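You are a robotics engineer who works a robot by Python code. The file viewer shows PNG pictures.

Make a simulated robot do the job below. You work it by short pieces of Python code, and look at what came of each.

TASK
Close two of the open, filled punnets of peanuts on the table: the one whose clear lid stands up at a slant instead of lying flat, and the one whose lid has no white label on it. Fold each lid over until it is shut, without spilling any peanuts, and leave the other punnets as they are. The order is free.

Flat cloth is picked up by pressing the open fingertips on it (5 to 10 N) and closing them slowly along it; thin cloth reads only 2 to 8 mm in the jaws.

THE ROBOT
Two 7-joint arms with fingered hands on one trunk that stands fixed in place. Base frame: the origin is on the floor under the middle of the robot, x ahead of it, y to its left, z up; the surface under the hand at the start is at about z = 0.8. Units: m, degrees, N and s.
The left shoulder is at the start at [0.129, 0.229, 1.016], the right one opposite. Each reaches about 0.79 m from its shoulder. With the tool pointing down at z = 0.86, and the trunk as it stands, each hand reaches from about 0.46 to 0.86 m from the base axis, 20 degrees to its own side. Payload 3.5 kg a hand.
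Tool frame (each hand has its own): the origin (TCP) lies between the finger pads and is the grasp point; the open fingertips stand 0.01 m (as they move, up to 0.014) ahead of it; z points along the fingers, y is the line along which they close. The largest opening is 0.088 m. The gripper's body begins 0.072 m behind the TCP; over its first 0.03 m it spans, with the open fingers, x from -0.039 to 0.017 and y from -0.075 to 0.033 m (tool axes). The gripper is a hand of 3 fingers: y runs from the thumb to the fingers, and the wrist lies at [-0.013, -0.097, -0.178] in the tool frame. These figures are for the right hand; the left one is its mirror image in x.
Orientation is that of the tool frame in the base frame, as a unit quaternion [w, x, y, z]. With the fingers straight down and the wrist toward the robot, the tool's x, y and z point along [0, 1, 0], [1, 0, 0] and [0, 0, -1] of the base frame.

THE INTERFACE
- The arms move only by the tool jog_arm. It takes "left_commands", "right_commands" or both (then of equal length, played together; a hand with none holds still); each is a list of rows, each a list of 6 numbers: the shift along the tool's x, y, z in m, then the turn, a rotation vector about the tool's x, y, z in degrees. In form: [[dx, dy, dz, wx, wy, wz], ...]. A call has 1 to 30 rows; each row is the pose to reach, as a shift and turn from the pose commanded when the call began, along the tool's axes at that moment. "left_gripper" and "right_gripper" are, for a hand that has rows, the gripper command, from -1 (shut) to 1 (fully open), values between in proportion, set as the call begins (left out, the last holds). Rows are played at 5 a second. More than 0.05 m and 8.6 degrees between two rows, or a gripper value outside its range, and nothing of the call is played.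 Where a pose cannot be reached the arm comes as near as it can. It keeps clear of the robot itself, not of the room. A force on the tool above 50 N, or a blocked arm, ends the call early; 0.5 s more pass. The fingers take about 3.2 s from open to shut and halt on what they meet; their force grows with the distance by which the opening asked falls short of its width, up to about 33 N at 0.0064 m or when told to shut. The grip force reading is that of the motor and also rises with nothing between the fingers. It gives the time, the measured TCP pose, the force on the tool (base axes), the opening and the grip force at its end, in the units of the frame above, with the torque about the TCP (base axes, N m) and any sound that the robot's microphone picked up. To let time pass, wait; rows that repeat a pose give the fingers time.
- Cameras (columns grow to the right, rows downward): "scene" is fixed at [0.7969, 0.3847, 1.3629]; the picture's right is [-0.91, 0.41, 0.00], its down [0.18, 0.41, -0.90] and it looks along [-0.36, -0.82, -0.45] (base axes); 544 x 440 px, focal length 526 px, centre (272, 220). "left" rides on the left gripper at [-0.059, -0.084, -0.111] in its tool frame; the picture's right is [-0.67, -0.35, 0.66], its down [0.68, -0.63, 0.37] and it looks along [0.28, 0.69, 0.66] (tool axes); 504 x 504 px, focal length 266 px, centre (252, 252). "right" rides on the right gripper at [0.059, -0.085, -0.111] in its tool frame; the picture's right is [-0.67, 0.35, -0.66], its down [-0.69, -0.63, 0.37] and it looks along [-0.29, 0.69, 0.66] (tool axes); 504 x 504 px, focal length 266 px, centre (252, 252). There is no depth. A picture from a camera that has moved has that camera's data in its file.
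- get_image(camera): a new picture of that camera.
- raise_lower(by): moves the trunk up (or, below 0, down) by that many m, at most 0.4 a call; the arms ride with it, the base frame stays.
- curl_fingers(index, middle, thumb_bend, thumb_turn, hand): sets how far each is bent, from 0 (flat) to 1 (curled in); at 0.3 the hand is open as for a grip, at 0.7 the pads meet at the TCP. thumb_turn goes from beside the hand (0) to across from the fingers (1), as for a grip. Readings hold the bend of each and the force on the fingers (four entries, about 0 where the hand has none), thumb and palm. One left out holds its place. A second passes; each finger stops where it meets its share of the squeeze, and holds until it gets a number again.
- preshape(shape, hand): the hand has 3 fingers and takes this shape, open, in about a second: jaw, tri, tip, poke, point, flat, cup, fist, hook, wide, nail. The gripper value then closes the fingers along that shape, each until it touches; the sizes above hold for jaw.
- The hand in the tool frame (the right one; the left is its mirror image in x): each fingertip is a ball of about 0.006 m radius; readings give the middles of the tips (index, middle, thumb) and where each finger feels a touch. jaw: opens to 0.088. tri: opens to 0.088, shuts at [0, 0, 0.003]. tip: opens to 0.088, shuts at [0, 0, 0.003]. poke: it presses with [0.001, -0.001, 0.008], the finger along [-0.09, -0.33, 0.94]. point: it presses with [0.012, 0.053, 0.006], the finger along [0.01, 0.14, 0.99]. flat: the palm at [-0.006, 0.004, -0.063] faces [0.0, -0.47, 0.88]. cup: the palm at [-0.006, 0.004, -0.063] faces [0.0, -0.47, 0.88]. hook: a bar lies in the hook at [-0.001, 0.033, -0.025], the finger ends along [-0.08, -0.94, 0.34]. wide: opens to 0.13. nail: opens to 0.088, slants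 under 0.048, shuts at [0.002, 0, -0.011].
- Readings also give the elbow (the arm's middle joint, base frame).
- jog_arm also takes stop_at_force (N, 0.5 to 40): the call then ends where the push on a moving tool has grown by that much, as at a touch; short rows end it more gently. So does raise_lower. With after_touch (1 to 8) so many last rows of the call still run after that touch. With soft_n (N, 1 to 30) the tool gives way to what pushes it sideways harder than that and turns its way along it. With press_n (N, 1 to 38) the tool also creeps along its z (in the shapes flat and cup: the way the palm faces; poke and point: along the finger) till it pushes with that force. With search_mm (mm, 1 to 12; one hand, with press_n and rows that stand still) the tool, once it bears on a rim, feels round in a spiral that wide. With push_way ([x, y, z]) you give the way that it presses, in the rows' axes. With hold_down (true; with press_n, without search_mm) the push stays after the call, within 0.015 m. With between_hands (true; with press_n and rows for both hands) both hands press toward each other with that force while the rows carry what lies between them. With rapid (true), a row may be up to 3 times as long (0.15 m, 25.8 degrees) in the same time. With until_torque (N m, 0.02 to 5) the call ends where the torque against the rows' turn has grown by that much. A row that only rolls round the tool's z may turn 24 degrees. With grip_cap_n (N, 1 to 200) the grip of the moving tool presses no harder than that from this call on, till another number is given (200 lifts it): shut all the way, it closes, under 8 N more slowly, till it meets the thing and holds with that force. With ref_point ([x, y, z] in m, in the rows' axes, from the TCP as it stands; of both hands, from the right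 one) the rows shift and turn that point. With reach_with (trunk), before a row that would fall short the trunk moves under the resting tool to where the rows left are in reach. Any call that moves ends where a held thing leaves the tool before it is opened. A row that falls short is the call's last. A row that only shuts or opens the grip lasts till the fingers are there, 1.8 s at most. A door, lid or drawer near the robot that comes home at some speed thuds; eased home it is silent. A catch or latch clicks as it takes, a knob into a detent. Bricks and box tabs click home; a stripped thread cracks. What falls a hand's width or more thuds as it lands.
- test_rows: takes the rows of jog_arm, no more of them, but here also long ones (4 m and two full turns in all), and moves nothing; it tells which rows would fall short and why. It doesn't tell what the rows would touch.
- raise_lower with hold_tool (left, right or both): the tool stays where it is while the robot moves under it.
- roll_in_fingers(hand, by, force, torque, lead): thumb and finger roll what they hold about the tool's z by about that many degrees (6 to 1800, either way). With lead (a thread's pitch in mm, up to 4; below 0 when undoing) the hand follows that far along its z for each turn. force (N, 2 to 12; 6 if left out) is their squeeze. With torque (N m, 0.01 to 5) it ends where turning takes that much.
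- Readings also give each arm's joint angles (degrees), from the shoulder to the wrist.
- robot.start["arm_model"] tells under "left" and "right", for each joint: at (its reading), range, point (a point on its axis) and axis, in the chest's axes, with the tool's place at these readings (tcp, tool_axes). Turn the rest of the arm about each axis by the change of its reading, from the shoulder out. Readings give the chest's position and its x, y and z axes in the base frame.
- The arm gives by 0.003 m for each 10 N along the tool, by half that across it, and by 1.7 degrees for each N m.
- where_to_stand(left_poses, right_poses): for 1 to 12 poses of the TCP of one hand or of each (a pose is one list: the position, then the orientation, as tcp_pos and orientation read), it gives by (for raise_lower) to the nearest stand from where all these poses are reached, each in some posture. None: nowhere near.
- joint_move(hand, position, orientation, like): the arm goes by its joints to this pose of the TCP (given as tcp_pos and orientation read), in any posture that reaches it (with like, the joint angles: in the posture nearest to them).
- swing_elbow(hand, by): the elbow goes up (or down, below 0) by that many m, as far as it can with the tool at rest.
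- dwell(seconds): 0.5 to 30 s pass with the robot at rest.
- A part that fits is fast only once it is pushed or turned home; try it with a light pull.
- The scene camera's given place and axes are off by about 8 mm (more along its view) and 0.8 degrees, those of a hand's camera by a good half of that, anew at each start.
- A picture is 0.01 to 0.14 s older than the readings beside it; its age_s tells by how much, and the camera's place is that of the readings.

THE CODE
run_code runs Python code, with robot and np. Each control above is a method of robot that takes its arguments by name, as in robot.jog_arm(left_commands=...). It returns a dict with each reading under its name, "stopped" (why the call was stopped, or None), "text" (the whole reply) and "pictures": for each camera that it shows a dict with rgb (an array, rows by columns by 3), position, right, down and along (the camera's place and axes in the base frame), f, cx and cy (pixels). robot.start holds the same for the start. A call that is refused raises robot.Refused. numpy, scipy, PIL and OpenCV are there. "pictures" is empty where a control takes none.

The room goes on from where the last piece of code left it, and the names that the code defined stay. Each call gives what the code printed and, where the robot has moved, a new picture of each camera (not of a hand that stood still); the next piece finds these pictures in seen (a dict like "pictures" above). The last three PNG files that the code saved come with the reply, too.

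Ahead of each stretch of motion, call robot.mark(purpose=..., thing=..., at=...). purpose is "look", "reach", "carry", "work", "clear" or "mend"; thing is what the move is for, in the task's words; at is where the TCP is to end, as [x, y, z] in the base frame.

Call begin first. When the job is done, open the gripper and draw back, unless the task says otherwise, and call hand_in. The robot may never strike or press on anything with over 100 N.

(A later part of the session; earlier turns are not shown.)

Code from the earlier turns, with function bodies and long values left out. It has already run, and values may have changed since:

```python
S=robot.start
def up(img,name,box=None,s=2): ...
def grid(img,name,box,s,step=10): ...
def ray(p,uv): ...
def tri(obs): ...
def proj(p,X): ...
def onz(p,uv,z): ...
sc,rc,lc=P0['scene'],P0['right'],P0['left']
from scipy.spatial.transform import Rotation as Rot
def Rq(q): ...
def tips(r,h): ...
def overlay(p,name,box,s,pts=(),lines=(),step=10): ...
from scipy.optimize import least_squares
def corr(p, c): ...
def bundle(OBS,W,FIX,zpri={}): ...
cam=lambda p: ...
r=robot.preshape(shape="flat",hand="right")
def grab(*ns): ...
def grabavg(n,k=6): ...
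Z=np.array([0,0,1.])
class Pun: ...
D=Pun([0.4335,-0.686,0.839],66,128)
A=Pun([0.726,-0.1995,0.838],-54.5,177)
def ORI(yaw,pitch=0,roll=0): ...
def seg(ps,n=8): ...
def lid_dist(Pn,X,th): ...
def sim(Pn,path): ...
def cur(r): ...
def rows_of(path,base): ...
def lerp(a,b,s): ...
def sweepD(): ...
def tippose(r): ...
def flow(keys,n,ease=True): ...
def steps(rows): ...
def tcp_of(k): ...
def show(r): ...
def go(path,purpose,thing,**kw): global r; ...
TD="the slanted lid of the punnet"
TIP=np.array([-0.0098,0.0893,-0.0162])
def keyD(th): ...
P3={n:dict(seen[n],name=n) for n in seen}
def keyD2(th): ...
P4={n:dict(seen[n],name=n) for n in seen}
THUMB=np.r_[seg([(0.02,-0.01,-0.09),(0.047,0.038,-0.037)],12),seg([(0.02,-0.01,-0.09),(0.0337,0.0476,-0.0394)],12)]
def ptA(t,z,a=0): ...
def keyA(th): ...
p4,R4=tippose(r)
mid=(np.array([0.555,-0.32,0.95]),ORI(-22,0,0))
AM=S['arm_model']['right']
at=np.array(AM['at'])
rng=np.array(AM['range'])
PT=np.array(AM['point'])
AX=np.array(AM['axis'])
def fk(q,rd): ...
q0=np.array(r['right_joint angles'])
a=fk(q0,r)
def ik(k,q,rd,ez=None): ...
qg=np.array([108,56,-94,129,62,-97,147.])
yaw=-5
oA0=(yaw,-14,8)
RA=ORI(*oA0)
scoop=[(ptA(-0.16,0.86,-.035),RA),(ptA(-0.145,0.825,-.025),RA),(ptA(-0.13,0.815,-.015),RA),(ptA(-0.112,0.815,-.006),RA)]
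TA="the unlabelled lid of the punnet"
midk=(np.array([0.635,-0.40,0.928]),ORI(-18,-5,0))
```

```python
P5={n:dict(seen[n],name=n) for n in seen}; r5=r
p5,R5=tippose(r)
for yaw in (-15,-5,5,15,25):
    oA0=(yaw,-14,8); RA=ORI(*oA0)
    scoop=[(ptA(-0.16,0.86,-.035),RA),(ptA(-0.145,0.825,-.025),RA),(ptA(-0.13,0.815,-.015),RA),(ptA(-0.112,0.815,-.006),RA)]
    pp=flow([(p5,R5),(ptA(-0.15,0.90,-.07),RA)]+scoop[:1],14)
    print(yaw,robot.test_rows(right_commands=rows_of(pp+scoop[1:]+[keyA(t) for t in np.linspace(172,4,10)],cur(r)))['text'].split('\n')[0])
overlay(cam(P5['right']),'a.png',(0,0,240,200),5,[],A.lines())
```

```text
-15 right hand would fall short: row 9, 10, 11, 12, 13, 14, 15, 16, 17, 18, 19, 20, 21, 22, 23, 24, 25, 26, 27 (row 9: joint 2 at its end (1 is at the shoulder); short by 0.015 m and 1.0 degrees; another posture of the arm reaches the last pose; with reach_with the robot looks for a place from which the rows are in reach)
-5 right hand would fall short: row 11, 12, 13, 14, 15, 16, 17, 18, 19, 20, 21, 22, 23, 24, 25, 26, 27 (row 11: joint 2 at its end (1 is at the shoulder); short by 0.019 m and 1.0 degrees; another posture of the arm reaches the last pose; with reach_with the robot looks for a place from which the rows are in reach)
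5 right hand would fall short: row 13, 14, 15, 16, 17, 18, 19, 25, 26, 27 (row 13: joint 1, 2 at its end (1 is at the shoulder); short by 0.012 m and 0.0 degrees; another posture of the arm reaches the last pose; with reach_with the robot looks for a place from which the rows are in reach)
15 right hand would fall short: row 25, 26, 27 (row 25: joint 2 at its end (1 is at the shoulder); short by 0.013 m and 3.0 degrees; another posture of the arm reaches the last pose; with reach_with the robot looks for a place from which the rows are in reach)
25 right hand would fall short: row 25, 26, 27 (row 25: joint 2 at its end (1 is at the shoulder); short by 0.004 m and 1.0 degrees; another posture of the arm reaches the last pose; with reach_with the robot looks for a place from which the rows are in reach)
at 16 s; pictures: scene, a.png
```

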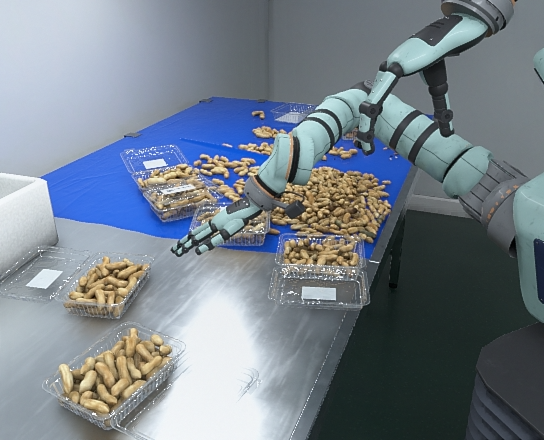

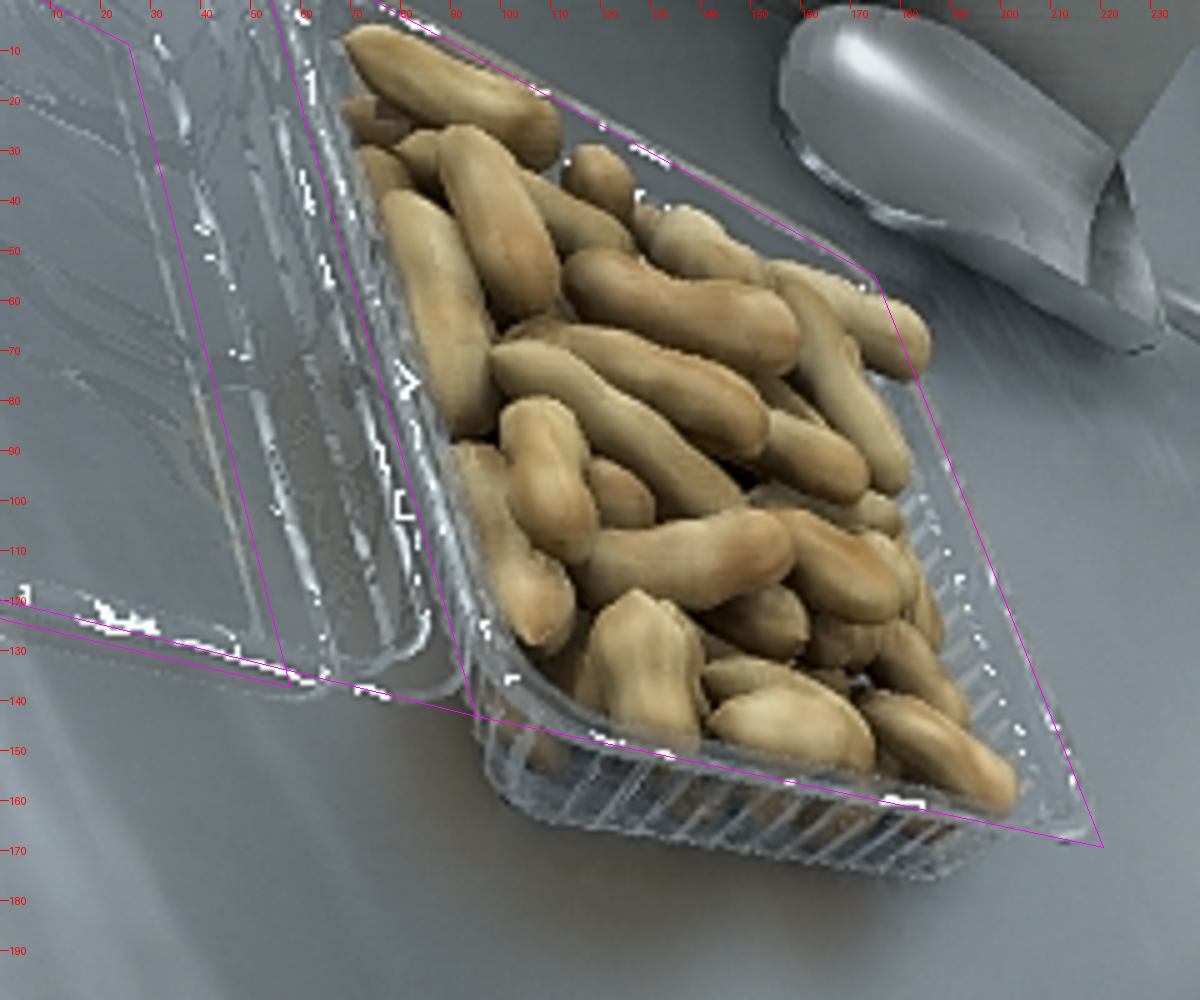

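```python
q5=np.array(r['right_joint angles'])
kk=(ptA(-0.16,0.93,-.04),ORI(-12,-12,8))
q=qg
for _ in range(3): q,e,pts=ik(kk,q,r,1.06)
print(q)
for s in np.linspace(0,1,11):
    a=fk(lerp(q5,q,s),r); print(round(s,1),'tip',a[0]+a[1]@TIP,'cam',a[0]+a[1]@[.059,-.085,-.111],'wr',a[2][5],'el',a[2][3])
for yaw,yaw1 in ((15,15),(15,25),(20,30),(25,35)):
    oA0=(yaw,-14,8); oA1=(yaw1,5,-5);RA=ORI(*oA0)
    scoop=[(ptA(-0.16,0.86,-.06),RA),(ptA(-0.145,0.825,-.05),RA),(ptA(-0.13,0.815,-.04),RA),(ptA(-0.112,0.815,-.03),RA)]
    pp=flow([(p5,R5),(ptA(-0.15,0.90,-.09),RA)]+scoop[:1],14)
    print(yaw,yaw1,robot.test_rows(right_commands=rows_of(pp+scoop[1:]+[keyA(t) for t in np.linspace(172,-2,12)],cur(r)))['text'].split('\n')[0])
```

```text
[ 112.1957   55.5392  -73.3245  130.8989   94.4176 -121.1618  153.5745]
0.0 tip [ 0.633  -0.3983  0.9251] cam [ 0.4827 -0.2773  1.0079] wr [ 0.4452 -0.3404  1.074 ] el [ 0.2075 -0.4994  1.1018]
0.1 tip [ 0.6104 -0.453   0.9329] cam [ 0.479  -0.3118  1.0158] wr [ 0.429  -0.3701  1.0779] el [ 0.1805 -0.5138  1.0896]
0.2 tip [ 0.5908 -0.4854  0.9222] cam [ 0.4768 -0.3347  1.0139] wr [ 0.4179 -0.3905  1.0703] el [ 0.1647 -0.5261  1.0643]
0.3 tip [ 0.5813 -0.4905  0.8984] cam [ 0.4795 -0.3405  1.0044] wr [ 0.4154 -0.3964  1.0547] el [ 0.1643 -0.534   1.0312]
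0.4 tip [ 0.5844 -0.4673  0.8711] cam [ 0.4877 -0.3257  0.9923] wr [ 0.4221 -0.3842  1.0372] el [ 0.1809 -0.5351  0.9972]
0.5 tip [ 0.5967 -0.419   0.8504] cam [ 0.4983 -0.2897  0.9834] wr [ 0.4345 -0.3531  1.0241] el [ 0.2129 -0.5276  0.9693]
0.6 tip [ 0.6112 -0.3527  0.8429] cam [ 0.5052 -0.2359  0.9815] wr [ 0.4461 -0.3051  1.0199] el [ 0.2562 -0.5103  0.9538]
0.7 tip [ 0.6208 -0.2779  0.85  ] cam [ 0.502  -0.171   0.9863] wr [ 0.4497 -0.2455  1.0246] el [ 0.3044 -0.4833  0.9548]
0.8 tip [ 0.6216 -0.2047  0.8693] cam [ 0.4854 -0.1041  0.9936] wr [ 0.4401 -0.1816  1.0347] el [ 0.3502 -0.4477  0.974 ]
0.9 tip [ 0.6137 -0.1412  0.8968] cam [ 0.4571 -0.0442  0.9978] wr [ 0.4169 -0.1216  1.0441] el [ 0.3862 -0.4053  1.0103]
1.0 tip [ 0.6005 -0.0925  0.93  ] cam [0.4241 0.0012 0.995 ] wr [ 0.3846 -0.0725  1.0475] el [ 0.4064 -0.3587  1.06  ]
15 15 right hand would fall short: row 28, 29 (row 28: joint 1, 2 at its end (1 is at the shoulder); short by 0.006 m and 1.0 degrees; another posture of the arm reaches the last pose; with reach_with the robot looks for a place from which the rows are in reach)
15 25 right hand would fall short: row 29 (row 29: joint 1, 2 at its end (1 is at the shoulder); short by 0.028 m and 1.0 degrees; another posture of the arm reaches the last pose; with reach_with the robot looks for a place from which the rows are in reach)
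20 30 right hand would fall short: row 28, 29 (row 28: joint 1, 2 at its end (1 is at the shoulder); short by 0.006 m and 1.0 degrees; another posture of the arm reaches the last pose; with reach_with the robot looks for a place from which the rows are in reach)
25 35 right hand would fall short: row 28, 29 (row 28: joint 1, 2 at its end (1 is at the shoulder); short by 0.016 m and 2.0 degrees; another posture of the arm reaches the last pose; with reach_with the robot looks for a place from which the rows are in reach)
at 16 s; pictures: scene
```

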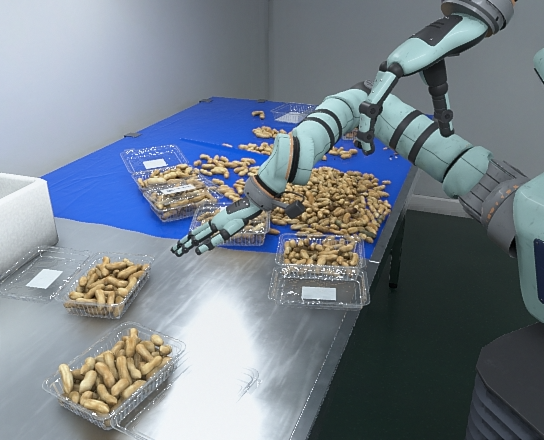

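```python
def ikm(k,q,rd):
    p,R=k;o=p-R@TIP
    lo,hi=rng[:,0],rng[:,1]
    def f(x):
        a=fk(x,rd);m=np.minimum(x-lo,hi-x)
        return np.r_[(a[0]+[.003,0,-.002]-o)*3000,np.degrees(Rot.from_matrix(a[1].T@R).as_rotvec())*10,np.exp(-m/6)*0.5]
    s=least_squares(f,q);m=np.minimum(s.x-lo,hi-s.x)
    return s.x,m.min()
qs=np.array([-55,140,80,110,70,-70,120.])
for name,pt in (('end',ptA(0.10,0.862,-0.008)),('scoop',ptA(-0.112,0.815,-0.04)),('top',ptA(-0.02,0.94,-0.02))):
    print(name)
    for pit,rol in ((-14,8),(-8,8),(0,5),(-14,20),(-8,20)):
        print(pit,rol,[(y,round(float(ikm((pt,ORI(y,pit,rol)),qs,r)[1]),1)) for y in (-10,0,10,20,30,40)])
```

```text
end
-14 8 [(-10, 0.9), (0, 3.9), (10, 5.1), (20, 4.4), (30, 1.3), (40, -5.0)]
-8 8 [(-10, 0.6), (0, 3.3), (10, 4.3), (20, 3.5), (30, 0.3), (40, -6.3)]
0 5 [(-10, -2.1), (0, 0.6), (10, 1.7), (20, 1.1), (30, -1.6), (40, -7.8)]
-14 20 [(-10, 3.5), (0, 5.1), (10, 4.7), (20, 2.1), (30, -3.5), (40, -16.4)]
-8 20 [(-10, 3.4), (0, 4.7), (10, 3.9), (20, 1.3), (30, -4.7), (40, -16.9)]
scoop
-14 8 [(-10, -9.7), (0, -3.4), (10, 2.0), (20, 6.0), (30, 8.4), (40, 8.8)]
-8 8 [(-10, -8.2), (0, -2.2), (10, 2.8), (20, 6.6), (30, 8.6), (40, 5.0)]
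0 5 [(-10, -8.3), (0, -2.8), (10, 1.8), (20, 5.3), (30, 7.4), (40, 7.9)]
-14 20 [(-10, -4.9), (0, 0.7), (10, 5.1), (20, 7.8), (30, 7.9), (40, 7.5)]
-8 20 [(-10, -3.2), (0, 2.1), (10, 6.1), (20, 8.5), (30, 6.4), (40, 7.8)]
top
-14 8 [(-10, 2.9), (0, 8.4), (10, 12.3), (20, 14.5), (30, 14.6), (40, 12.6)]
-8 8 [(-10, 2.5), (0, 7.5), (10, 11.1), (20, 12.9), (30, 12.9), (40, 11.4)]
0 5 [(-10, -0.3), (0, 4.2), (10, 7.6), (20, 9.4), (30, 9.6), (40, 8.2)]
-14 20 [(-10, 7.8), (0, 12.1), (10, 14.6), (20, 15.1), (30, 13.4), (40, 9.7)]
-8 20 [(-10, 7.5), (0, 11.4), (10, 13.5), (20, 13.8), (30, 11.5), (40, 1.4)]
at 16 s; pictures: none, as the robot has not moved
```

```python
oA0=(19,-14,6); oA1=(10,-11,8); RA=ORI(*oA0)
def keyA(th):
    s=np.clip((140-th)/110,0,1)
    rr=np.interp(th,[60,110,170],[0.100,0.098,0.090])
    a=np.interp(th,[30,110,150,172],[-0.006,-0.05,-0.058,-0.064])
    return (A.lid(rr,0.0275,a,th),ORI(*lerp(oA0,oA1,s)))
scoop=[(ptA(-0.10,0.85,-.135),RA),(ptA(-0.097,0.823,-.108),RA),(ptA(-0.094,0.815,-.088),RA),(ptA(-0.091,0.815,-.067),RA)]
pp=flow([(p5,R5),(ptA(-0.075,0.885,-.165),ORI(12,-13,5))]+scoop[:1],12)
rest=scoop[1:]+[keyA(t) for t in np.linspace(172,-3,15)]
sim(A,pp[4::2]+rest)
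print(robot.test_rows(right_commands=rows_of(pp+rest,cur(r)))['text'])
for k in pp[3::2]+scoop:
    o=k[0]-k[1]@TIP; print('cam',o+k[1]@[.059,-.085,-.111],'thumb z',(o+THUMB@k[1].T)[:,2].min())
print('C lid corners',[onz(cam(rc),uv,0.845) for uv in [(14,237),(148,217),(175,293),(50,335)]])
```

```text
[-0.0051 -0.1931  0.0717] lid 177 at 31 gap 0.122 thumb 0.136 wrist 0.245 [ 0.3579 -0.3132  1.0424]
[-0.0481 -0.1803  0.0589] lid 177 at 15 gap 0.105 thumb 0.126 wrist 0.224 [ 0.3406 -0.303   1.0197]
[-0.0824 -0.1588  0.0412] lid 177 at 15 gap 0.076 thumb 0.106 wrist 0.223 [ 0.3412 -0.2939  0.9931]
[-0.0974 -0.1393  0.0172] lid 177 at 15 gap 0.050 thumb 0.086 wrist 0.238 [ 0.3536 -0.2881  0.9664]
[-0.097 -0.108 -0.015] lid 177 at 15 gap 0.023 thumb 0.052 wrist 0.268 [ 0.3806 -0.2737  0.9337]
[-0.094 -0.088 -0.023] lid 177 at 15 gap 0.010 thumb 0.034 wrist 0.287 [ 0.3987 -0.2646  0.9257]
[-0.091 -0.067 -0.023] lid 174.0 at 13 gap 0.000 thumb 0.020 wrist 0.303 [ 0.4175 -0.2548  0.9257]
[-0.093  -0.064  -0.0147] lid 168.5 at 13 gap 0.000 thumb 0.023 wrist 0.302 [ 0.4188 -0.2515  0.934 ]
[-0.0952 -0.0606  0.0063] lid 155.0 at 12 gap 0.001 thumb 0.032 wrist 0.298 [ 0.4203 -0.2476  0.955 ]
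[-0.093  -0.0574  0.0276] lid 143.0 at 11 gap 0.000 thumb 0.036 wrist 0.298 [ 0.4241 -0.2476  0.9764]
[-0.086  -0.0549  0.0483] lid 131.5 at 11 gap 0.000 thumb 0.041 wrist 0.302 [ 0.4299 -0.2504  0.9976]
[-0.0744 -0.0524  0.0672] lid 120.5 at 11 gap 0.000 thumb 0.044 wrist 0.310 [ 0.438  -0.2552  1.0177]
[-0.0586 -0.0497  0.0832] lid 109.5 at 11 gap 0.001 thumb 0.046 wrist 0.322 [ 0.4487 -0.2633  1.0349]
[-0.0393 -0.0429  0.0944] lid 97.5 at 15 gap 0.000 thumb 0.049 wrist 0.340 [ 0.4649 -0.2719  1.0474]
[-0.0179 -0.036   0.1012] lid 85.0 at 15 gap 0.000 thumb 0.054 wrist 0.360 [ 0.4824 -0.2821  1.0553]
[ 0.0046 -0.0291  0.1031] lid 72.5 at 15 gap 0.000 thumb 0.056 wrist 0.379 [ 0.5005 -0.2932  1.0585]
[ 0.0271 -0.0222  0.1001] lid 60.0 at 15 gap 0.000 thumb 0.055 wrist 0.399 [ 0.5188 -0.3043  1.0566]
[ 0.0481 -0.0154  0.0919] lid 47.5 at 15 gap 0.000 thumb 0.052 wrist 0.417 [ 0.5362 -0.3142  1.0496]
[ 0.0668 -0.0085  0.0793] lid 35.0 at 15 gap 0.000 thumb 0.046 wrist 0.434 [ 0.5524 -0.3223  1.0382]
[ 0.0824 -0.006   0.063 ] lid 22.5 at 15 gap 0.000 thumb 0.038 wrist 0.447 [ 0.5633 -0.3324  1.0223]
[ 0.0941 -0.006   0.0436] lid 10.0 at 15 gap 0.000 thumb 0.028 wrist 0.456 [ 0.5701 -0.3419  1.0029]
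[ 0.1013 -0.006   0.0222] lid 0.0 at 15 gap -0.004 thumb 0.011 wrist 0.462 [ 0.5743 -0.3478  0.9815]
every row is in reach
right fingertips at the last pose, as now bent (base frame): [[0.767, -0.266, 0.868], [0.779, -0.283, 0.863], [0.727, -0.252, 0.884]]
cam [ 0.4004 -0.2467  0.9901] thumb z 0.9313703191255254
cam [ 0.3665 -0.2307  0.9726] thumb z 0.9195151760082689
cam [ 0.3492 -0.2181  0.9501] thumb z 0.9032304235376971
cam [ 0.3504 -0.208   0.9228] thumb z 0.8790551578789768
cam [ 0.3559 -0.2042  0.9063] thumb z 0.8634218539300059
cam [ 0.3559 -0.2042  0.9063] thumb z 0.8634218539300059
cam [ 0.3796 -0.191   0.8793] thumb z 0.8364218539300059
cam [ 0.3976 -0.1818  0.8713] thumb z 0.8284218539300059
cam [ 0.4164 -0.172   0.8713] thumb z 0.8284218539300059
C lid corners [array([ 0.3594, -0.221 ,  0.845 ]), array([ 0.5122, -0.3025,  0.845 ]), array([ 0.4383, -0.4157,  0.845 ]), array([ 0.2983, -0.3292,  0.845 ])]
at 16 s; pictures: scene
```

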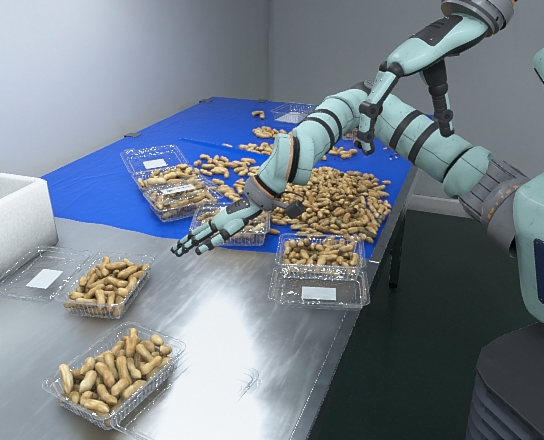

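```python
print('tray bottom',tri([(cam(P5['right']),(188,175.5)),(cam(rc),(207.5,184.5))]),tri([(cam(P5['right']),(101,161)),(cam(rc),(171.5,169))]))
print('loose nut',tri([(cam(P4['right']),(244,339)),(cam(P3['right']),(191,329)),(cam(sc),(273,231))]))
oA0=(19,-7,6); oA1=(10,-11,8); RA=ORI(*oA0)
scoop=[(ptA(-0.098,0.835,-.112),RA),(ptA(-0.096,0.820,-.10),RA),(ptA(-0.094,0.814,-.086),RA),(ptA(-0.091,0.814,-.067),RA)]
pp=flow([(p5,R5),(ptA(-0.072,0.885,-.14),ORI(13,-7,5))]+scoop[:1],12)
rest=scoop[1:]+[keyA(t) for t in np.linspace(172,-3,15)]
sim(A,pp[6::2]+rest[:6])
t=robot.test_rows(right_commands=rows_of(pp+rest,cur(r)))['text'];print(t)
if 'every row' in t:
    go(pp,"reach",TA); print(A.loc(tips(r,'right')))
```

```text
tray bottom (array([ 0.7341, -0.3312,  0.8004]), [[-0.4, 0.8], [0.2, -0.4]]) (array([ 0.6925, -0.2536,  0.7894]), [[0.7, -0.2], [-0.3, 0.0]])
loose nut (array([ 0.3736, -0.5921,  0.8095]), [[0.7, -0.1], [0.2, -0.5], [0.3, 0.2]])
[-0.0491 -0.1539  0.0582] lid 177 at 15 gap 0.082 thumb 0.106 wrist 0.253 [ 0.3733 -0.2903  1.0363]
[-0.0818 -0.132   0.0364] lid 177 at 15 gap 0.051 thumb 0.082 wrist 0.254 [ 0.3781 -0.2796  1.0114]
[-0.0957 -0.1155  0.0039] lid 177 at 15 gap 0.025 thumb 0.059 wrist 0.266 [ 0.3885 -0.2717  0.9786]
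[-0.096 -0.1   -0.018] lid 177 at 31 gap 0.018 thumb 0.042 wrist 0.282 [ 0.402  -0.265   0.9567]
[-0.094 -0.086 -0.024] lid 177 at 15 gap 0.009 thumb 0.029 wrist 0.294 [ 0.4146 -0.2585  0.9507]
[-0.091 -0.067 -0.024] lid 173.5 at 13 gap 0.001 thumb 0.017 wrist 0.310 [ 0.4318 -0.2499  0.9507]
[-0.093  -0.064  -0.0147] lid 166.5 at 12 gap 0.000 thumb 0.022 wrist 0.310 [ 0.4331 -0.2466  0.96  ]
[-0.0952 -0.0606  0.0063] lid 154.0 at 11 gap 0.000 thumb 0.030 wrist 0.308 [ 0.4346 -0.2427  0.9809]
[-0.093  -0.0574  0.0276] lid 141.0 at 11 gap 0.001 thumb 0.036 wrist 0.310 [ 0.4384 -0.2427  1.0023]
every row is in reach
right fingertips at the last pose, as now bent (base frame): [[0.767, -0.266, 0.868], [0.779, -0.283, 0.863], [0.727, -0.252, 0.884]]
steps (np.float64(0.02679838352880744), np.float64(4.330524619565309))
time: 19.3
right_tcp_pos: [0.4904, -0.2013, 0.8095]
right_orientation: [-0.007, 0.575, 0.815, 0.08]
right_ft_force: [-0.1, 0.5, 0.4]
right_wrist_torque: [-0.01, -0.02, 0.03]
right_grip_width: 0.0
right_grasp_force: 0.1
right_shape: flat
right_bend: [0.0, 0.0, 0.7, 0.0]
right_finger forces: [0.0, 0.0, 0.1, 0.0, 0.0, 0.1]
right_fingertips: [[0.0098, 0.0809, -0.0211], [-0.0092, 0.0891, -0.0171], [0.0337, 0.0476, -0.0394]]
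right_joint angles: [-48.3, 125.7, 58.8, 132.6, 59.2, -40.4, 88.3]
right_elbow: [0.2393, -0.4851, 1.0981]
right joints allow a turn about the tool's z of: [70.0, -10.0]
chest position: [0.077, -0.0018, 0.9954]
stopped None tips [[ 0.5612 -0.1686  0.8412]
 [ 0.5756 -0.1831  0.8363]
 [ 0.5204 -0.1597  0.8577]]
[[-0.1208 -0.1162  0.0032]
 [-0.1006 -0.1129 -0.0017]
 [-0.1518 -0.1443  0.0197]]
at 19 s; pictures: scene, right
```

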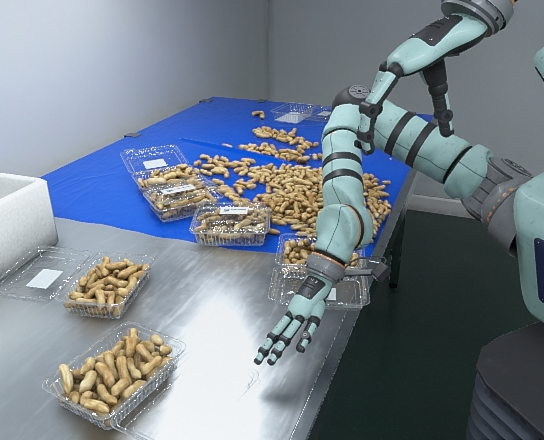

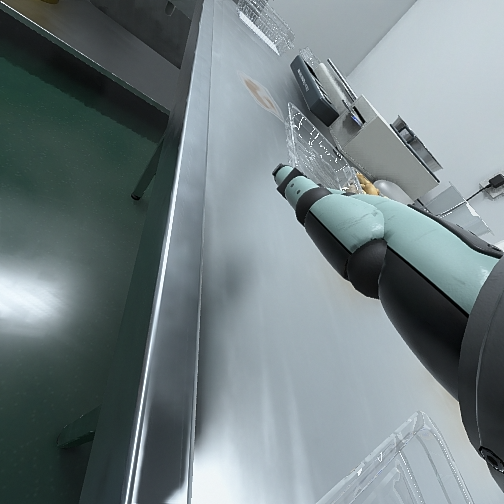

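```python
P6={n:dict(seen[n],name=n) for n in seen}; r6=r; P6.update(grab('left'))
overlay(cam(P6['right']),'a.png',(250,80,400,230),7,list(tips(r,'right')),A.lines())
overlay(cam(P6['scene']),'b.png',(160,230,400,440),5,list(tips(r,'right')),A.lines())
overlay(cam(P6['left']),'c.png',(315,120,504,320),5,list(tips(r,'right')),A.lines())
```

```text
at 19 s; pictures: a.png, b.png, c.png
```

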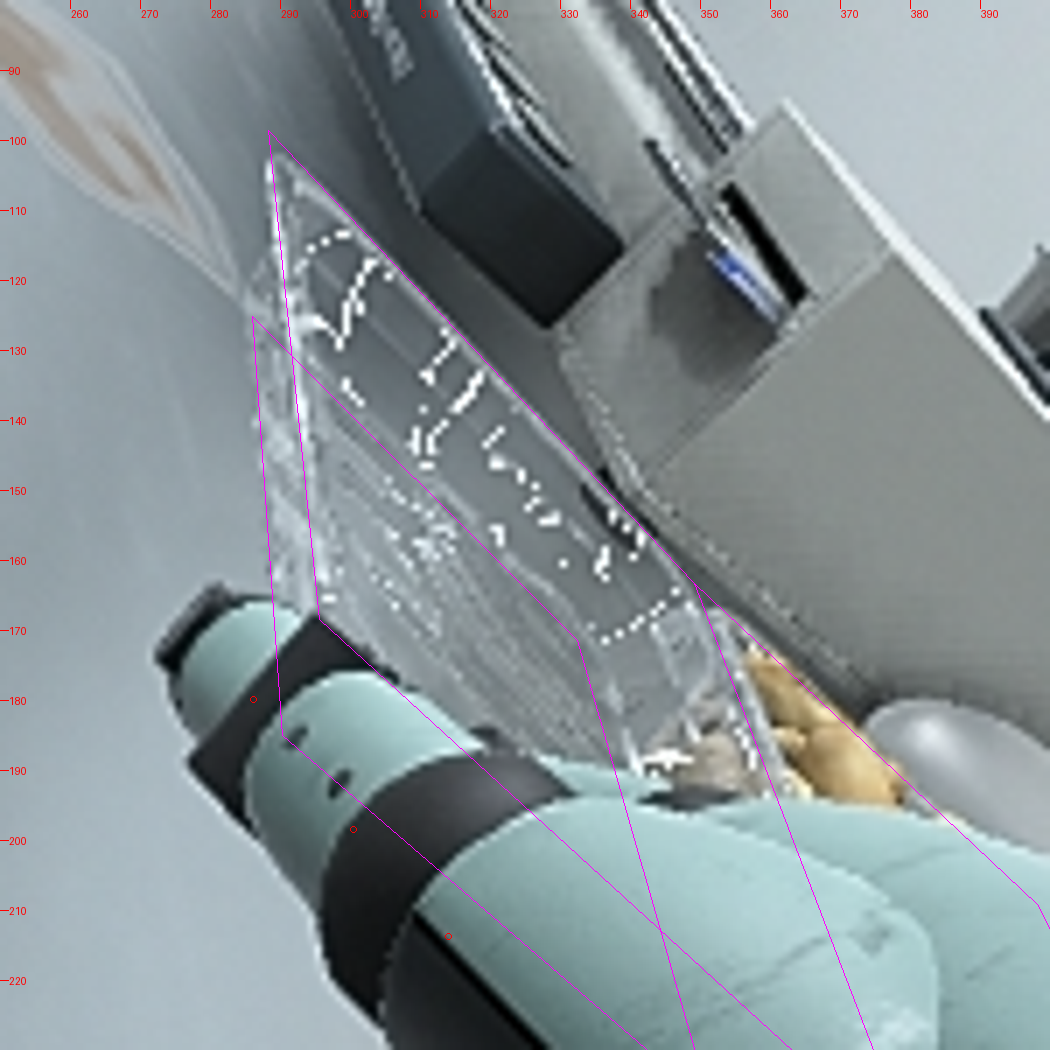

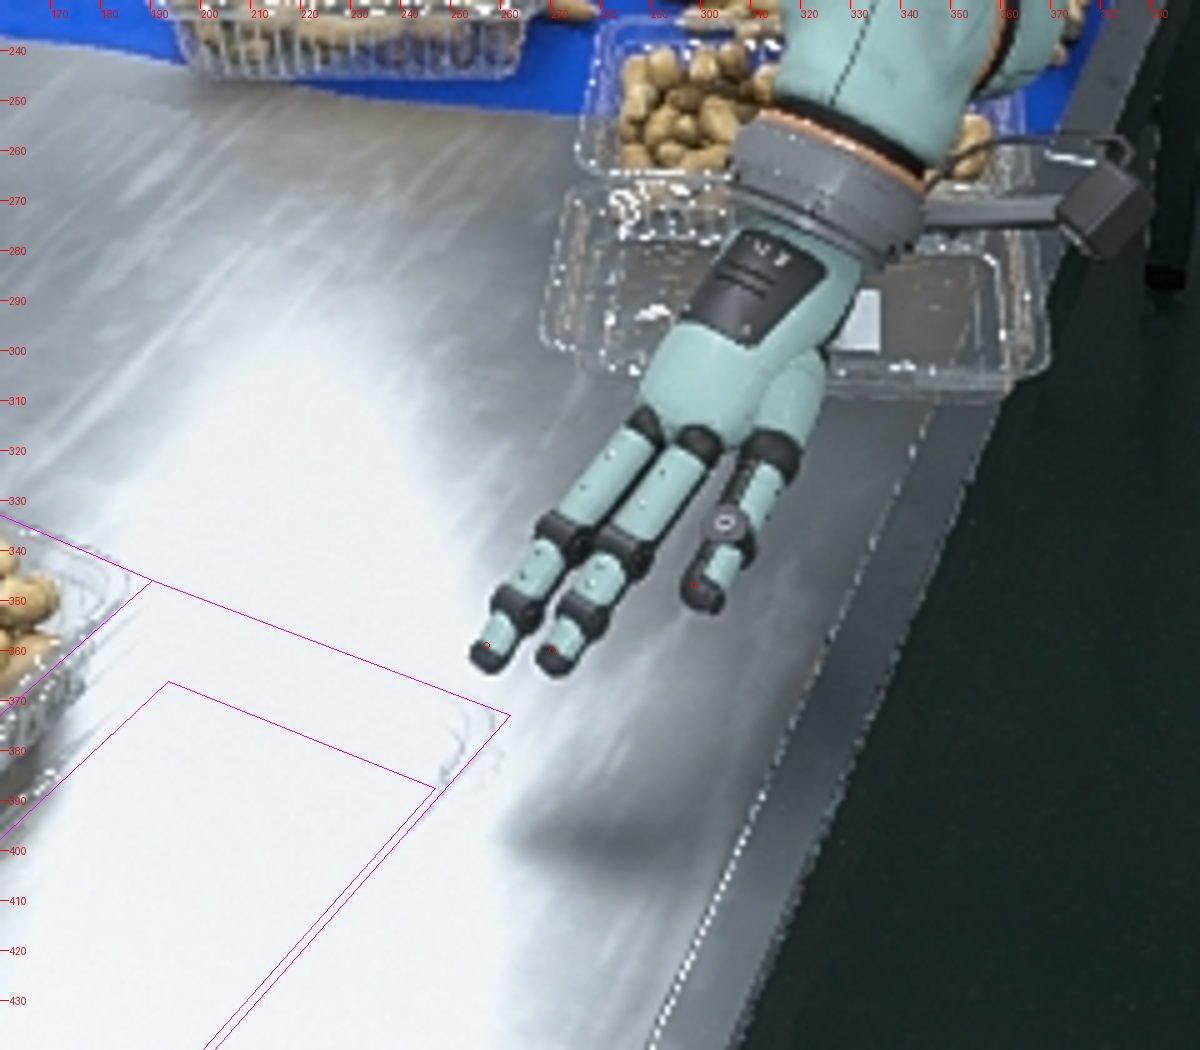

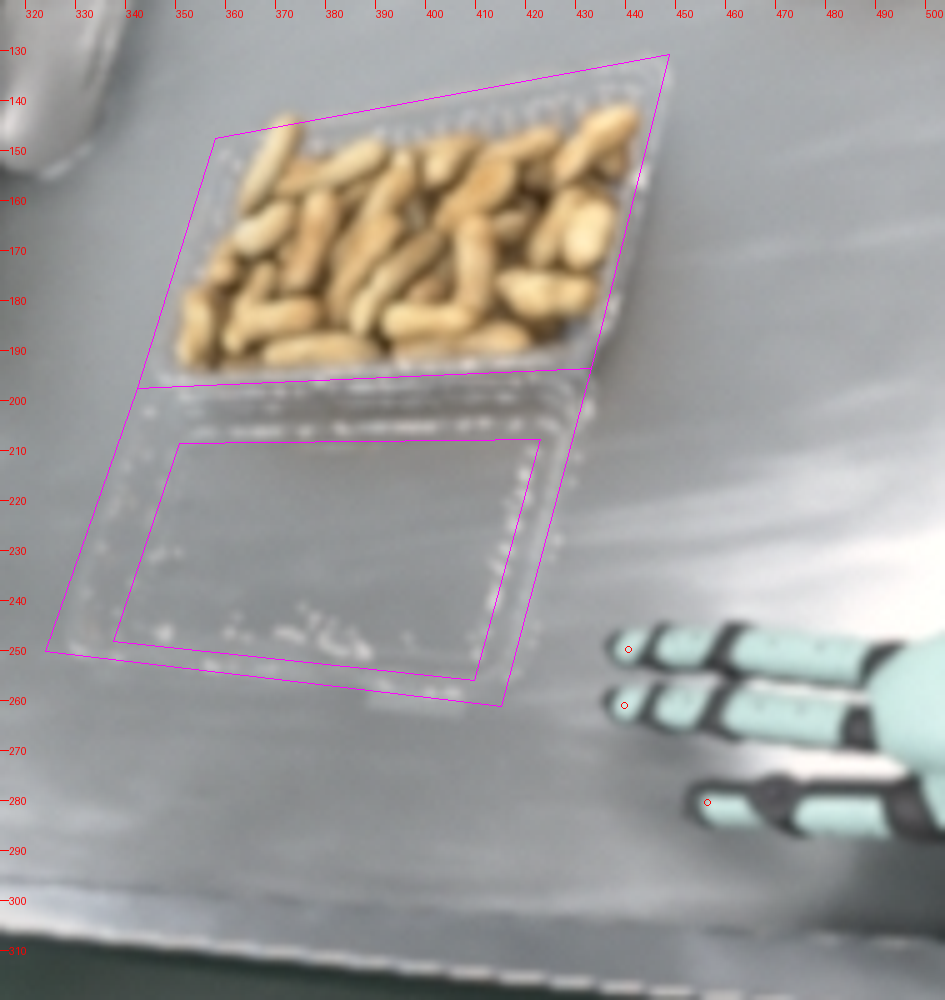

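```python
def keyA(th):
    s=np.clip((140-th)/110,0,1)
    rr=np.interp(th,[8,60,110,170],[0.100,0.099,0.096,0.090])
    a=np.interp(th,[30,110,150,172],[-0.005,-0.049,-0.056,-0.062])
    return (A.lid(rr,0.0275,a,th),ORI(*lerp(oA0,oA1,s)))
keys=[tippose(r),(ptA(-0.095,0.820,-.10),RA),(ptA(-0.092,0.8135,-.086),RA),(ptA(-0.091,0.8145,-.068),RA)]+[keyA(t) for t in np.linspace(170,130,5)]
go(flow(keys,15),"work",TA); print(A.loc(tips(r,'right')))
L=grab('left')['left']; overlay(cam(L),'c.png',(315,120,504,320),5,list(tips(r,'right')),A.lines(126))
```

```text
steps (np.float64(0.011652750303059192), np.float64(0.391827995785417))
time: 22.8
right_tcp_pos: [0.55, -0.1805, 0.8674]
right_orientation: [-0.004, 0.581, 0.81, 0.085]
right_ft_force: [-0.2, 0.2, 0.6]
right_wrist_torque: [-0.01, -0.01, 0.02]
right_grip_width: 0.0
right_grasp_force: 0.1
right_shape: flat
right_bend: [0.0, 0.0, 0.7, 0.0]
right_finger forces: [0.0, 0.1, 0.0, 0.1, 0.1, 0.1]
right_fingertips: [[0.0103, 0.0811, -0.0198], [-0.0087, 0.0885, -0.0159], [0.0337, 0.0476, -0.0394]]
right_joint angles: [-34.2, 134.7, 54.3, 120.1, 80.8, -37.2, 75.9]
right_elbow: [0.2654, -0.4463, 1.1349]
right joints allow a turn about the tool's z of: [50.0, -10.0]
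chest position: [0.078, -0.0001, 0.994]
stopped None tips [[ 0.6211 -0.1484  0.8988]
 [ 0.6346 -0.1634  0.8939]
 [ 0.5802 -0.1396  0.9161]]
[[-0.1025 -0.0557  0.0608]
 [-0.0824 -0.0534  0.0559]
 [-0.1334 -0.0839  0.0781]]
at 23 s; pictures: scene, right, c.png
```

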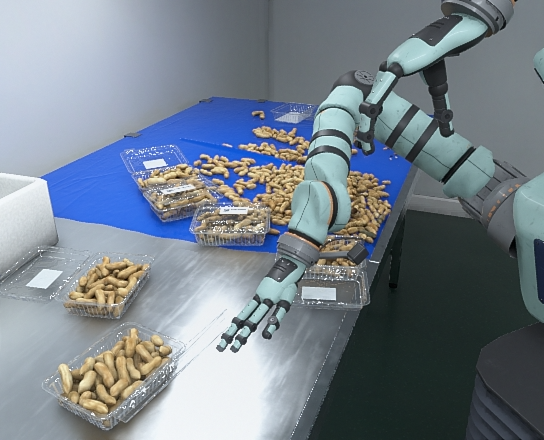

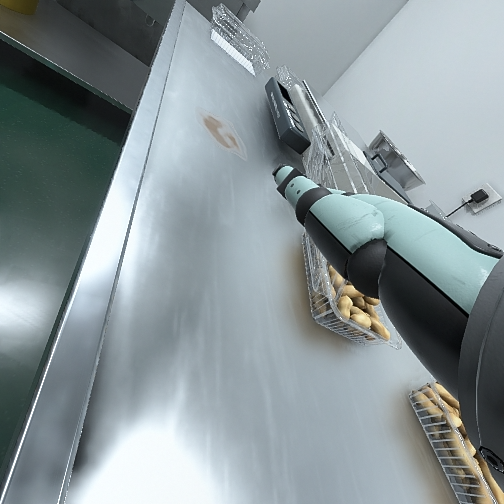

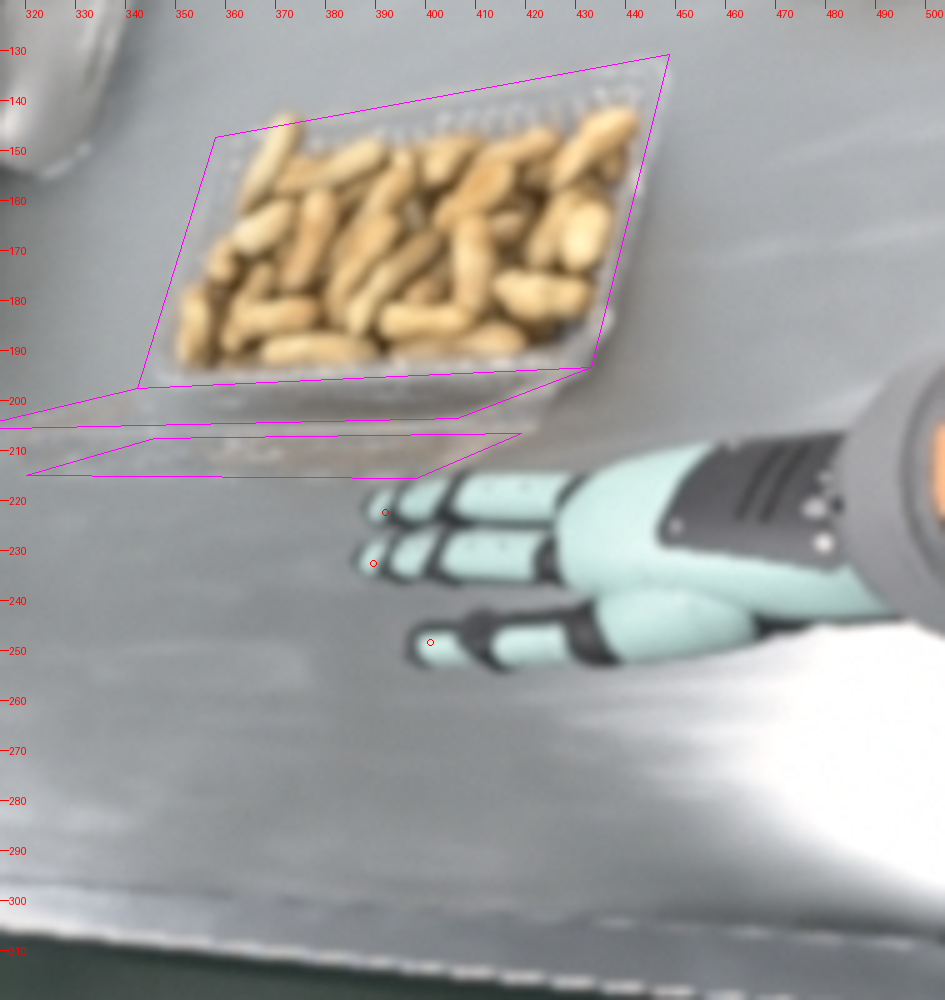

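```python
keys=[tippose(r)]+[keyA(t) for t in np.linspace(122,8,15)]
fold=flow(keys,17)
pressA=[(A.H+A.t*t-0.005*A.h+Z*z,ORI(*oA1)) for t,z in zip([.096,.097,.098,.0985,.099,.099,.099,.099,.099,.099,.099],np.linspace(0.037,0.016,11))]
t=robot.test_rows(right_commands=rows_of(fold+pressA,cur(r)))['text'];print(t)
if 'every row' in t:
    go(fold,"work",TA); print(A.loc(tips(r,'right')))
    L=grab('left')['left']; overlay(cam(L),'c.png',(315,90,504,260),5,list(tips(r,'right')),A.lines(8))
```

```text
every row is in reach
right fingertips at the last pose, as now bent (base frame): [[0.768, -0.265, 0.858], [0.78, -0.282, 0.853], [0.728, -0.251, 0.874]]
steps (np.float64(0.01613665214103533), np.float64(0.7566079583758062))
time: 26.6
right_tcp_pos: [0.6934, -0.2827, 0.8467]
right_orientation: [0.008, 0.633, 0.765, 0.12]
right_ft_force: [0.9, -0.6, -0.1]
right_wrist_torque: [0.0, 0.0, 0.01]
right_grip_width: 0.0
right_grasp_force: 0.1
right_shape: flat
right_bend: [0.0, 0.0, 0.7, 0.0]
right_finger forces: [0.0, 0.0, 0.1, 0.0, 0.0, 0.0]
right_fingertips: [[0.0103, 0.0811, -0.0198], [-0.0087, 0.0885, -0.0159], [0.0337, 0.0476, -0.0394]]
right_joint angles: [-53.7, 142.7, 59.5, 81.9, 111.2, -22.8, 31.5]
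right_elbow: [0.3119, -0.4321, 1.094]
right joints allow a turn about the tool's z of: [0.0, 0.0]
chest position: [0.0779, -0.0011, 0.9966]
stopped None tips [[ 0.7665 -0.2623  0.8831]
 [ 0.778  -0.2788  0.8781]
 [ 0.7262 -0.2487  0.8989]]
[[ 0.0747 -0.0036  0.0451]
 [ 0.0948 -0.0037  0.0401]
 [ 0.0402 -0.0284  0.0609]]
at 27 s; pictures: scene, right, c.png
```

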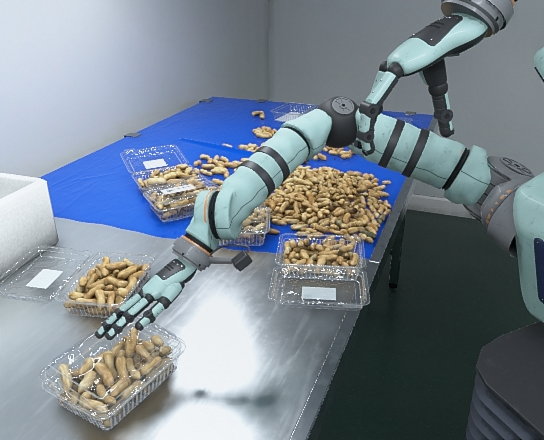

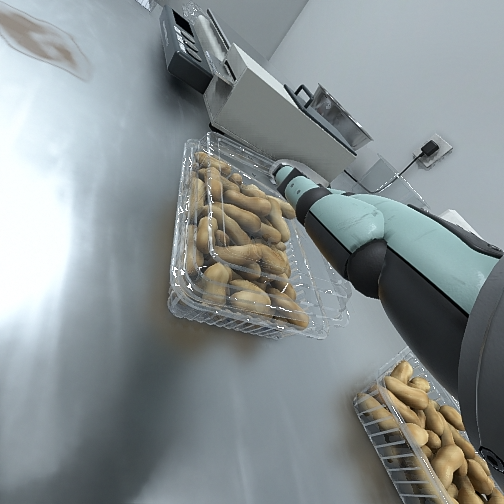

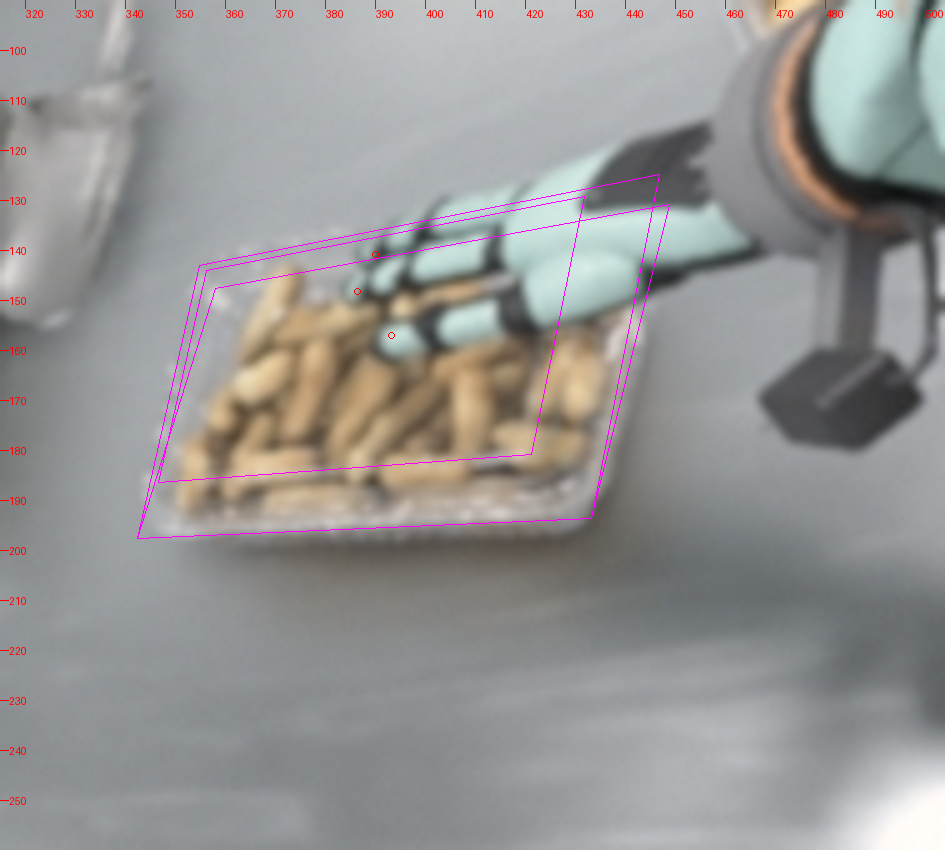

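```python
go(pressA,"work",TA,stop_at_force=6); print(A.loc(tips(r,'right')))
g=grab('right','scene'); grid(g['right']['rgb'],'a.png',(160,110,370,350),4.5); grid(g['scene']['rgb'],'b.png',(30,290,200,440),6)
```

```text
steps (np.float64(0.003528635543546931), np.float64(0.2450410130457755))
time: 29.5
right_tcp_pos: [0.6934, -0.286, 0.829]
right_orientation: [0.016, 0.63, 0.767, 0.122]
right_ft_force: [-0.2, -1.1, 4.6]
right_wrist_torque: [-0.01, -0.45, -0.01]
right_grip_width: 0.0
right_grasp_force: 0.2
right_shape: flat
right_bend: [0.0, 0.0, 0.7, 0.0]
right_finger forces: [0.0, 5.1, 0.1, 0.1, 0.0, 0.0]
right_fingertips: [[0.01, 0.081, -0.021], [-0.0086, 0.0913, -0.0176], [0.0337, 0.0476, -0.0394]]
right_touch: [-, [-0.009, 0.0902, -0.0139], -]
right_joint angles: [-55.0, 143.3, 57.5, 81.9, 107.9, -18.5, 32.0]
right_elbow: [0.3182, -0.4273, 1.0922]
right joints allow a turn about the tool's z of: [0.0, 0.0]
chest position: [0.0766, -0.0026, 0.9959]
heard: click
stopped in row 11 (right hand): the force on the tool changed by as much as was asked; the commanded pose now lies on the row's line, as far along as the tool got
stopped stopped in row 11 (right hand): the force on the tool changed by as much as was asked; the commanded pose now lies on the row's line, as far along as the tool got tips [[ 0.7655 -0.2655  0.8674]
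 [ 0.7799 -0.2811  0.8639]
 [ 0.7252 -0.2515  0.8814]]
[[ 0.0767 -0.0061  0.0294]
 [ 0.0978 -0.0035  0.0259]
 [ 0.0419 -0.0308  0.0434]]
at 29 s; pictures: scene, right, a.png, b.png
```

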